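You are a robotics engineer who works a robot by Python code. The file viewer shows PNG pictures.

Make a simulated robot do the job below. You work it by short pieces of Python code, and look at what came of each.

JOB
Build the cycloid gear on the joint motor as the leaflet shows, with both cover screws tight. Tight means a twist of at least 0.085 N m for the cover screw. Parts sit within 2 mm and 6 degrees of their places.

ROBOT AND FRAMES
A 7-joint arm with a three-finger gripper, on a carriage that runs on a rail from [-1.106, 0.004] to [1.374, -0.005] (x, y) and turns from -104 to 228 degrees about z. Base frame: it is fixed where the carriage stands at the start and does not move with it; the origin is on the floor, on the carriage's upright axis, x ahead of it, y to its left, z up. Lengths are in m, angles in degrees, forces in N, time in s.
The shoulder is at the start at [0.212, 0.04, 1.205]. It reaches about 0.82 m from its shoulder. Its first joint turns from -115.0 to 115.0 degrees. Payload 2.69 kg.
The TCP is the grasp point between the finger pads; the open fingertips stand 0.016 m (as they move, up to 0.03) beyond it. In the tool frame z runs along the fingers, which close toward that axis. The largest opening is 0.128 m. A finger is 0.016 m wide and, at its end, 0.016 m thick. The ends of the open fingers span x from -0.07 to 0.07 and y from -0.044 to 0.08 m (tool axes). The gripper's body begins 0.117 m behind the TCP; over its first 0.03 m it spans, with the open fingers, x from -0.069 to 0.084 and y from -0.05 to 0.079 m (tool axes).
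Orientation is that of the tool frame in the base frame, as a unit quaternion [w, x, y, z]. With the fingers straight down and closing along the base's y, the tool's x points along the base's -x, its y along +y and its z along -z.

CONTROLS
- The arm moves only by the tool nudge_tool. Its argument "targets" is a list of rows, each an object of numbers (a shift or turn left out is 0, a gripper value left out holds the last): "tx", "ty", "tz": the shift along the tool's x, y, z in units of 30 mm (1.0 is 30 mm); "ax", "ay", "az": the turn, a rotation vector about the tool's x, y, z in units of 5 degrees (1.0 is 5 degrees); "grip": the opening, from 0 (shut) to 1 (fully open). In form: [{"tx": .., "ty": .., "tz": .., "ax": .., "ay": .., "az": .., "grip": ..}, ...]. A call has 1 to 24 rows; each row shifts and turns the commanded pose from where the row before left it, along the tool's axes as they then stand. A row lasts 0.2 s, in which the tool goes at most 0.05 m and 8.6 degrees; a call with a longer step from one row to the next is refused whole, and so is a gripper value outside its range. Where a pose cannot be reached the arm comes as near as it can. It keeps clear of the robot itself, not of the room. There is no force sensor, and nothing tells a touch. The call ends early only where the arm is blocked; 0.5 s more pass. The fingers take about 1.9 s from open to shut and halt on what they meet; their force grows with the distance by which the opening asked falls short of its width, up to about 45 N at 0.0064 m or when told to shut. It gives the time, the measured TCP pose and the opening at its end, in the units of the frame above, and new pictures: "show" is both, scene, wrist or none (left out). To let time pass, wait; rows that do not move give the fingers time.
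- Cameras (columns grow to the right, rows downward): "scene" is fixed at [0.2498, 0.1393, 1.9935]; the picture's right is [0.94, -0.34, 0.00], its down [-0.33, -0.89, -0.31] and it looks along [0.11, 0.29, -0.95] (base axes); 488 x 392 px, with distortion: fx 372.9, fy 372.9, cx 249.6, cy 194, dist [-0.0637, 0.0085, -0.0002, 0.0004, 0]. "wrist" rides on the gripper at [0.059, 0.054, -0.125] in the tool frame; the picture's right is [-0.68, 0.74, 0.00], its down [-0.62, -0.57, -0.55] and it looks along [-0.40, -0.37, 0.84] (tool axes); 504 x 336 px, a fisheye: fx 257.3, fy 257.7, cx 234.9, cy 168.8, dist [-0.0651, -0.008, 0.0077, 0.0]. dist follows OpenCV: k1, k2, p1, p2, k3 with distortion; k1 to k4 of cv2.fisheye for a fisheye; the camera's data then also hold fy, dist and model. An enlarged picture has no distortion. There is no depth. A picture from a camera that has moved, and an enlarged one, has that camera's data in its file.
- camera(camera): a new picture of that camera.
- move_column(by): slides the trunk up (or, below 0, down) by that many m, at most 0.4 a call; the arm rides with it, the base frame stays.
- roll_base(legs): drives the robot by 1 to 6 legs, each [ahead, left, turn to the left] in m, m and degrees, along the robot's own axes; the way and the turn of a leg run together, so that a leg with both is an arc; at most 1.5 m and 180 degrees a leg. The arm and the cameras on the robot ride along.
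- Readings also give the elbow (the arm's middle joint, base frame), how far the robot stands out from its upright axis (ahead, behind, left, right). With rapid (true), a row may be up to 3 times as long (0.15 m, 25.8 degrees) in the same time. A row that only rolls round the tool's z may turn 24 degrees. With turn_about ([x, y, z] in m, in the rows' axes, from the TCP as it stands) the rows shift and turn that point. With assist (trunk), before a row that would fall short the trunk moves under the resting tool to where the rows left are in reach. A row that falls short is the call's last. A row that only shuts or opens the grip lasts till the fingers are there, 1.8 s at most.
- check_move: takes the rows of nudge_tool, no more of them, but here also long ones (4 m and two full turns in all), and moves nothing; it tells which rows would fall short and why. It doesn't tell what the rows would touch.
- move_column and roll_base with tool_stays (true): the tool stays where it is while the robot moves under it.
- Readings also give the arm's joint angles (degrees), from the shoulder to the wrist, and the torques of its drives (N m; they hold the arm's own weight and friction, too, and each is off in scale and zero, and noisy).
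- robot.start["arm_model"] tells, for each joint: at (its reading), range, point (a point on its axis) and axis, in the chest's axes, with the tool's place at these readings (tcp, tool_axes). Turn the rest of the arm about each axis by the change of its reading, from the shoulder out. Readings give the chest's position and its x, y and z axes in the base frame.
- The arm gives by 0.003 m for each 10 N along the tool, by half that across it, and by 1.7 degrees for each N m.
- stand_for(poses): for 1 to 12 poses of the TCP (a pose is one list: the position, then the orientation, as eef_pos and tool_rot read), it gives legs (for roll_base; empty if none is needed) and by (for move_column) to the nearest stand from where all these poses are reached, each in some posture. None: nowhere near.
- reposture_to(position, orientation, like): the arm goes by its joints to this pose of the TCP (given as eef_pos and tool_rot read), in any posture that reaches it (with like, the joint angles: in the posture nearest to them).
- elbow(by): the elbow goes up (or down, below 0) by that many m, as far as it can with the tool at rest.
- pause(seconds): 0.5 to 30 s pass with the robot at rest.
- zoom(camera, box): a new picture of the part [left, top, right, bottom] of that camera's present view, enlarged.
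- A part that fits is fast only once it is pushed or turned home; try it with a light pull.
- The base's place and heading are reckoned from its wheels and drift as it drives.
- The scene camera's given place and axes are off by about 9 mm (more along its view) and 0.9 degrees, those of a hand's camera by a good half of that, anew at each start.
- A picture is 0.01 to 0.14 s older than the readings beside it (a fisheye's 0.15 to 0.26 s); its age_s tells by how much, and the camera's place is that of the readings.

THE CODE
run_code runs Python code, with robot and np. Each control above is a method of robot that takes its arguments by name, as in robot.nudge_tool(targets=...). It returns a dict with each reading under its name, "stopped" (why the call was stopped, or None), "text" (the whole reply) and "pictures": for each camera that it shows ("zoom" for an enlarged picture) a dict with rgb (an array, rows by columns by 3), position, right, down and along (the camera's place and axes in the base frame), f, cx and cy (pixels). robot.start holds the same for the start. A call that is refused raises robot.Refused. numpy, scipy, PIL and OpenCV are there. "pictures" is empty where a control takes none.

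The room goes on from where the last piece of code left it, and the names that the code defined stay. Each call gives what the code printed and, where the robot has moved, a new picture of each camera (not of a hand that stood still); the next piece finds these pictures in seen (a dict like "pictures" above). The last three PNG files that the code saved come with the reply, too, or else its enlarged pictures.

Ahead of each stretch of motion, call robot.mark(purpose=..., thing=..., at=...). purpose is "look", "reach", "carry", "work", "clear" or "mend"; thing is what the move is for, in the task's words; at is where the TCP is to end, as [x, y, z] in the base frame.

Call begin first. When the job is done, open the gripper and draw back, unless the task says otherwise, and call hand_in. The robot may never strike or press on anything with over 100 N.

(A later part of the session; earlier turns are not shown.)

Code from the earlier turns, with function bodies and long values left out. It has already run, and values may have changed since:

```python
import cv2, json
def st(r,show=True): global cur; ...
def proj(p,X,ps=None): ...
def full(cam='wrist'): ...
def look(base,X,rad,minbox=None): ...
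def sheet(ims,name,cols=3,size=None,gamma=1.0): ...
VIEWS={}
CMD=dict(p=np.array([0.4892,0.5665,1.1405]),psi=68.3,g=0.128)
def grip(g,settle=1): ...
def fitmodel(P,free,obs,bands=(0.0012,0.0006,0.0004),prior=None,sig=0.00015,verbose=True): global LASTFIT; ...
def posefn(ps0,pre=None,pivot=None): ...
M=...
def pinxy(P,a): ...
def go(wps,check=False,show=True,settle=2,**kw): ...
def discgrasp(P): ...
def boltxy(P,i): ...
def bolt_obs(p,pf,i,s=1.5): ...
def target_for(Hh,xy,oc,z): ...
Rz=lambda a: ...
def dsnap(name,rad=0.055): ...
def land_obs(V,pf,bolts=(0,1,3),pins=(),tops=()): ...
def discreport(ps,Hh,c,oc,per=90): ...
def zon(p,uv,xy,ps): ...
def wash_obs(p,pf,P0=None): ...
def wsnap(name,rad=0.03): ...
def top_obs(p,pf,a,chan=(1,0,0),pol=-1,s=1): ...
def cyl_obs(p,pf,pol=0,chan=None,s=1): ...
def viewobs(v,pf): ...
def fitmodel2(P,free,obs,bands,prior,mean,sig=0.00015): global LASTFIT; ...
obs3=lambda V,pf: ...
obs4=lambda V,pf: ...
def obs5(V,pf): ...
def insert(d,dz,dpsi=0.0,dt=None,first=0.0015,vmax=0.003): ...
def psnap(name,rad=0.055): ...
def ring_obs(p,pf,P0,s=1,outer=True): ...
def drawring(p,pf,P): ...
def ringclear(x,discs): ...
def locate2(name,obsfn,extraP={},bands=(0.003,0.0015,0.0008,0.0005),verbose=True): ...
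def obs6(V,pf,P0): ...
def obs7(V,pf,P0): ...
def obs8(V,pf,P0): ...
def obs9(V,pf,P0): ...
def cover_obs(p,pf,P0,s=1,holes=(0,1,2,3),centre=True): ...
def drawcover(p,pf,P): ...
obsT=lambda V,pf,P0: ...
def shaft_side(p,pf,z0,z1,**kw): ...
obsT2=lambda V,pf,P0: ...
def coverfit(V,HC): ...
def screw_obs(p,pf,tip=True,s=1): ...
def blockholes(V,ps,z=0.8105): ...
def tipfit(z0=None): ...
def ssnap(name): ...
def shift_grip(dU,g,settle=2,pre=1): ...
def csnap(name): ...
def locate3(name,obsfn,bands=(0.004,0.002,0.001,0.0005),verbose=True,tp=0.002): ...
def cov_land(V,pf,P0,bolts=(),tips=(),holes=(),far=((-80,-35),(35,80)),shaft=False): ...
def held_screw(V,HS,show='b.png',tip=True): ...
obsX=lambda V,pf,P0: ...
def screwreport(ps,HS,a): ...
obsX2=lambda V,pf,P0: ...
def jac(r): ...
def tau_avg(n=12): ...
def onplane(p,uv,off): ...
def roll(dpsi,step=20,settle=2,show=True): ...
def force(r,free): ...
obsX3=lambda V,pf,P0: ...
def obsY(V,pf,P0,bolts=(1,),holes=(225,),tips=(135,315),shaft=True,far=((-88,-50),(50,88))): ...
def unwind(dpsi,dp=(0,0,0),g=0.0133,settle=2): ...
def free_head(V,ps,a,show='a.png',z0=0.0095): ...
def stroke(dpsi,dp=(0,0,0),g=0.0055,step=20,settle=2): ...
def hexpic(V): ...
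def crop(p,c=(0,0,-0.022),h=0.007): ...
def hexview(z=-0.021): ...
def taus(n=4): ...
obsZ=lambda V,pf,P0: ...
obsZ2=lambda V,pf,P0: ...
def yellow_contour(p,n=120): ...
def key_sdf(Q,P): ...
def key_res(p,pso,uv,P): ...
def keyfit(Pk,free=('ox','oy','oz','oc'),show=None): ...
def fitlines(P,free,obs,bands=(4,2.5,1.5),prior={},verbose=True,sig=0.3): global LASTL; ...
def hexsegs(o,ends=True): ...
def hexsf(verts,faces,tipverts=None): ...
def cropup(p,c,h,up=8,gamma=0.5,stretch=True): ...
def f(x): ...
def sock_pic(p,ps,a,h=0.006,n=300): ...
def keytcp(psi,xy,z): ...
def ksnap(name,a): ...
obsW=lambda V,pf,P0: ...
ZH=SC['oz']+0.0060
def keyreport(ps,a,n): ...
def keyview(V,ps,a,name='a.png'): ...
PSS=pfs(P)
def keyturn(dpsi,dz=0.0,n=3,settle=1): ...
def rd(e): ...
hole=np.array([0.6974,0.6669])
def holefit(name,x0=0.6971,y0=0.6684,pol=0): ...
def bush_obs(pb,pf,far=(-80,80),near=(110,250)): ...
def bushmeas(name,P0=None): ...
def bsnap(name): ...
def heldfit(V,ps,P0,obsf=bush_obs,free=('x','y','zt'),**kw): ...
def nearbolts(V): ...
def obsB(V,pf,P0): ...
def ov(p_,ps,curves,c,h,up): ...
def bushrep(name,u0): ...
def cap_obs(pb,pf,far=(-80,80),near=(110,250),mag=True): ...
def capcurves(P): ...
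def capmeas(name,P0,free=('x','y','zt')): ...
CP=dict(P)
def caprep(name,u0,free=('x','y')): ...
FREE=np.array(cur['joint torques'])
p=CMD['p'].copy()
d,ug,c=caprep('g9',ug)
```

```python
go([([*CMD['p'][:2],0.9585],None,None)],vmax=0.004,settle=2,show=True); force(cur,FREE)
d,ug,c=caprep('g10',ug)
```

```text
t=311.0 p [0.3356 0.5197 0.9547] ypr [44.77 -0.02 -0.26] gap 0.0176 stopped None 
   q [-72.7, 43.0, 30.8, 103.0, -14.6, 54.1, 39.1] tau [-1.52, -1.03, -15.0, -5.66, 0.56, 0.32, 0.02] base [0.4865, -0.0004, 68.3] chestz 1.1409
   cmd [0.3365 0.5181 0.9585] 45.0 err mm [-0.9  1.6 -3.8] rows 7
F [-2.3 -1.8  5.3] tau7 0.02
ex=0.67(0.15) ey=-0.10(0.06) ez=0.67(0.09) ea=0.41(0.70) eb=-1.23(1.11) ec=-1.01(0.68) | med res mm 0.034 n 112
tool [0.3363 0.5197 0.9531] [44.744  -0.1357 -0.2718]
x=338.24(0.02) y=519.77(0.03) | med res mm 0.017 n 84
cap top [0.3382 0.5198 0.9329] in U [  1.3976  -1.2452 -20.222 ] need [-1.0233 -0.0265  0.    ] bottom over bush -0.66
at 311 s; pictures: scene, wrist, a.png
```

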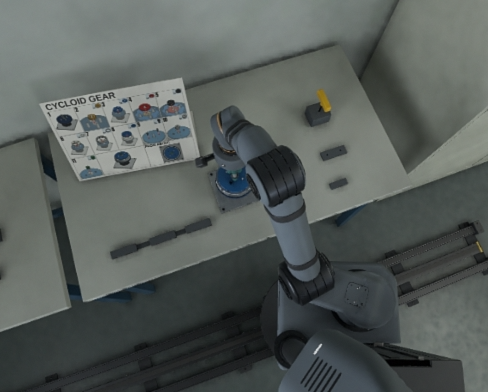

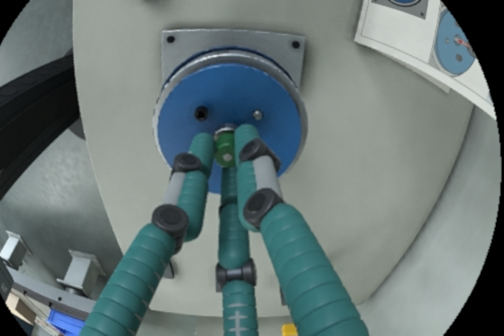

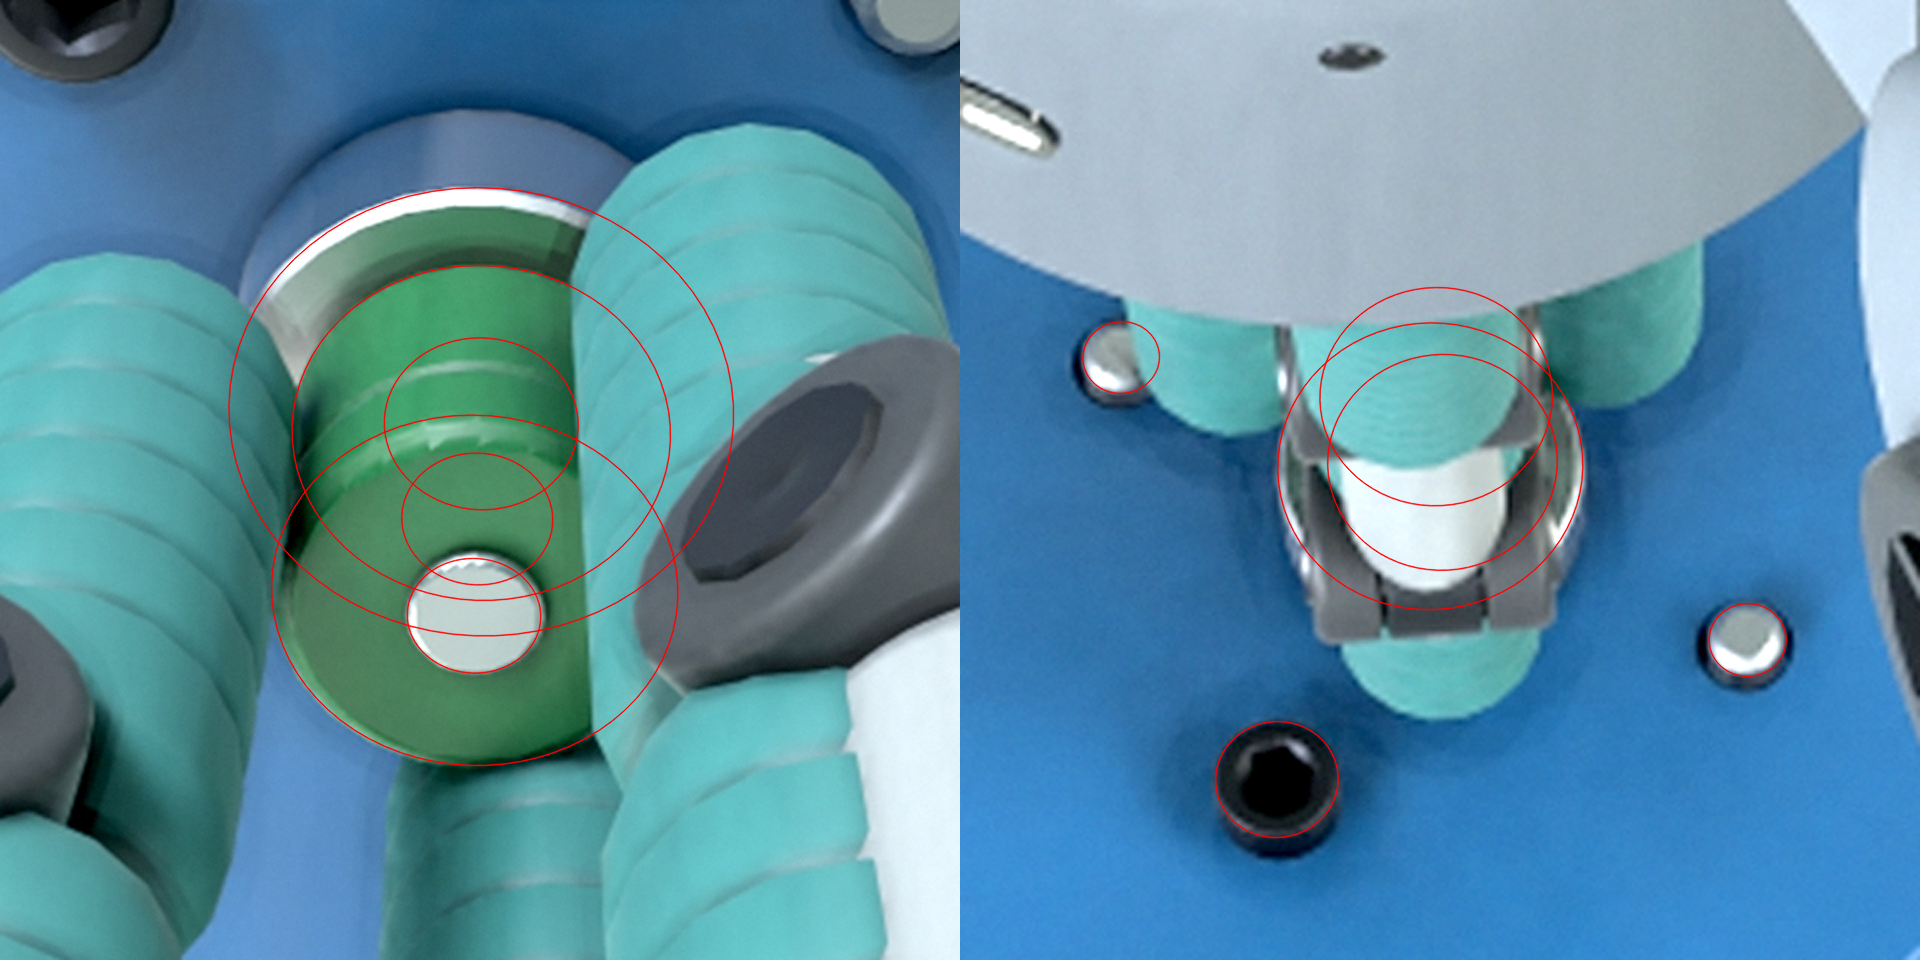

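```python
robot.mark(purpose='clear',thing='green cap',at=[0.47,0.51,1.08])
grip(0.028,settle=0)
go([(CMD['p']+[0,0,0.035],None,0.045),([0.37,0.517,1.04],None,0.075),([0.47,0.51,1.08],None,0.128)],vmax=0.03,settle=3)
sb=full('scene'); q1=look(sb,[M['mx'],M['my'],0.92],0.02,minbox=30); q2=look(sb,[M['mx'],M['my'],0.88],0.11,minbox=30); q3=look(sb,[*hole,0.89],0.07,minbox=30)
lf=robot.zoom(camera='scene',box=[100,143,148,180])['pictures']['zoom']; lf2=robot.zoom(camera='scene',box=[150,135,198,172])['pictures']['zoom']
sheet([q1['rgb'],q2['rgb'],q3['rgb'],lf['rgb'],lf2['rgb']],'a.png',gamma=0.8)
```

```text
t=311.7 p [0.3352 0.5174 0.9554] ypr [44.77 -0.02 -0.26] gap 0.028 stopped None 
   q [-72.7, 42.8, 30.6, 102.8, -14.7, 54.5, 39.1] tau [0.37, -0.52, -12.9, -5.21, 0.05, 0.01, -0.1] base [0.4864, -0.0004, 68.3] chestz 1.141
t=314.2 p [0.4695 0.5118 1.0763] ypr [44.82  0.    0.  ] gap 0.1278 stopped None 
   q [-57.0, 44.2, 14.1, 97.9, -23.0, 80.4, 13.3] tau [-0.37, -0.53, -10.57, -5.86, -0.08, -0.04, 0.02] base [0.4865, -0.0004, 68.3] chestz 1.1406
   cmd [0.47 0.51 1.08] 45.0 err mm [-0.5  1.8 -3.7] rows 12
at 314 s; pictures: scene, wrist, a.png
```

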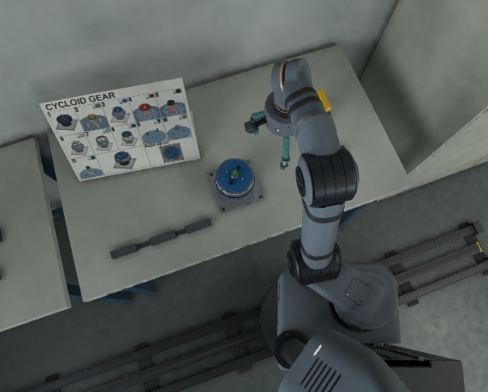

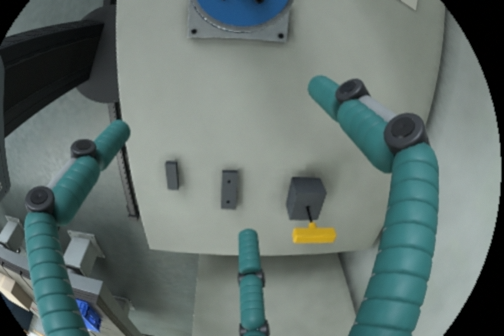

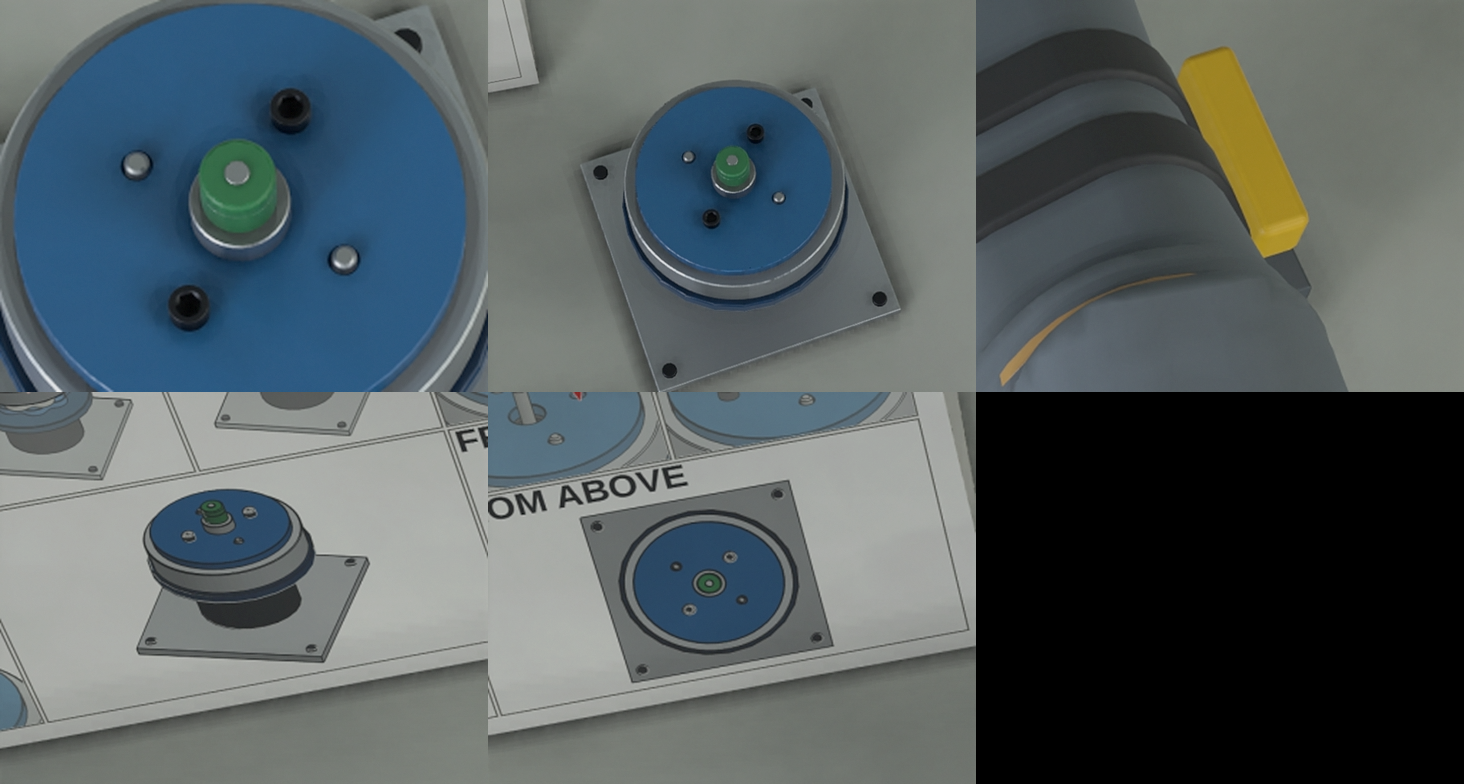

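```python
def sockang(p_,ps,a):
    c=np.r_[pinxy(M,a),ZH]; g=p_['rgb'].astype(np.float32).mean(2); th=np.radians(np.arange(0,360,3)); rr=np.linspace(0.0016,0.0038,45)
    best=None
    for dx in np.arange(-0.0005,0.00051,0.0001):
      for dy in np.arange(-0.0005,0.00051,0.0001):
        for n in range(0,60,1):
            ph=(np.degrees(th)-n+30)%60-30; r0=0.00262/np.cos(np.radians(ph)); U_=np.stack([np.cos(th),np.sin(th),0*th],1); cc=c+[dx,dy,0]
            uv=proj(p_,np.vstack([cc+(r0+0.00018)[:,None]*U_,cc+(r0-0.00018)[:,None]*U_]),ps).astype(np.float32)
            v=cv2.remap(g,uv[None,:,0].copy(),uv[None,:,1].copy(),cv2.INTER_LINEAR)[0]; s=np.minimum(v[:120]-v[120:],12).mean()
            if best is None or s>best[0]: best=(s,n,dx,dy)
    return best
sb=full('scene'); ims=[]
for a in (45,225):
    q=look(sb,np.r_[pinxy(M,a),ZH],0.006,minbox=20); b=sockang(q,PSS,a); print('scene',a,b)
    ang=np.radians(b[1]+30+60*np.arange(7)); cc=np.r_[pinxy(M,a),ZH]+[b[2],b[3],0]
    ims.append(ov(q,PSS,[cc+0.00262/np.cos(np.pi/6)*np.stack([np.cos(ang),np.sin(ang),0*ang],1)],cc,40,6))
V=VIEWS['g4']; print('wrist 225',sockang(V['pics']['t225'],V['ps'],225))
V=VIEWS['k2a']; print('wrist 225 before key',sockang(V['pics']['t225'],V['ps'],225))
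pfs=posefn(PSS); P=dict(CP,x=M['mx'],y=M['my'],zt=0.9346,r=0.00895)
P=fitmodel(P,['x','zt'],cap_obs(q1,pfs,far=(-85,85),near=(100,260)),bands=(0.001,0.0005))
print('cap bottom over bush top mm',1000*(P['zt']-P['h']-0.9178))
ims.append(cv2.resize(ov(q1,PSS,capcurves(P),[P['x'],P['y'],0.925],80,6),(480,480)))
sheet(ims,'a.png')
```

```text
scene 45 (np.float32(7.147491), 22, np.float64(-0.00020000000000000004), np.float64(-0.0004))
scene 225 (np.float32(8.637383), 29, np.float64(-0.00020000000000000004), np.float64(-0.00030000000000000003))
wrist 225 (np.float32(11.724904), 26, np.float64(-0.00010000000000000005), np.float64(9.999999999999994e-05))
wrist 225 before key (np.float32(8.775046), 35, np.float64(-0.00020000000000000004), np.float64(0.0))
x=337.15(0.03) zt=934.36(0.08) | med res mm 0.058 n 104
cap bottom over bush top mm 1.0532760821645448
at 314 s; pictures: a.png
```

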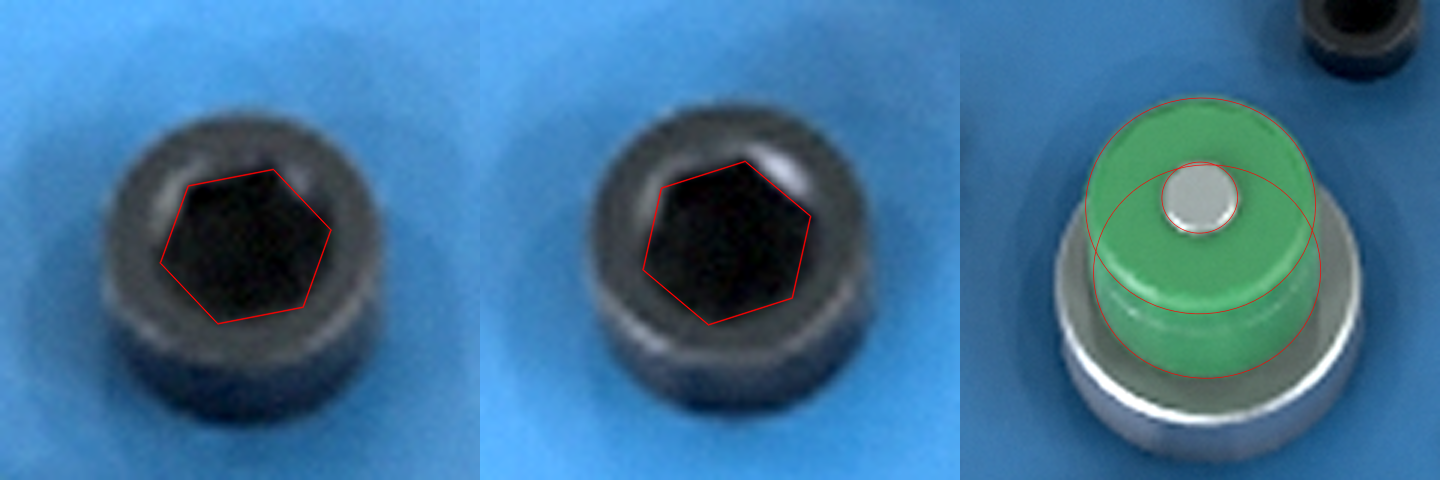

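Request:
hand_in()

```text
Handed in.
```

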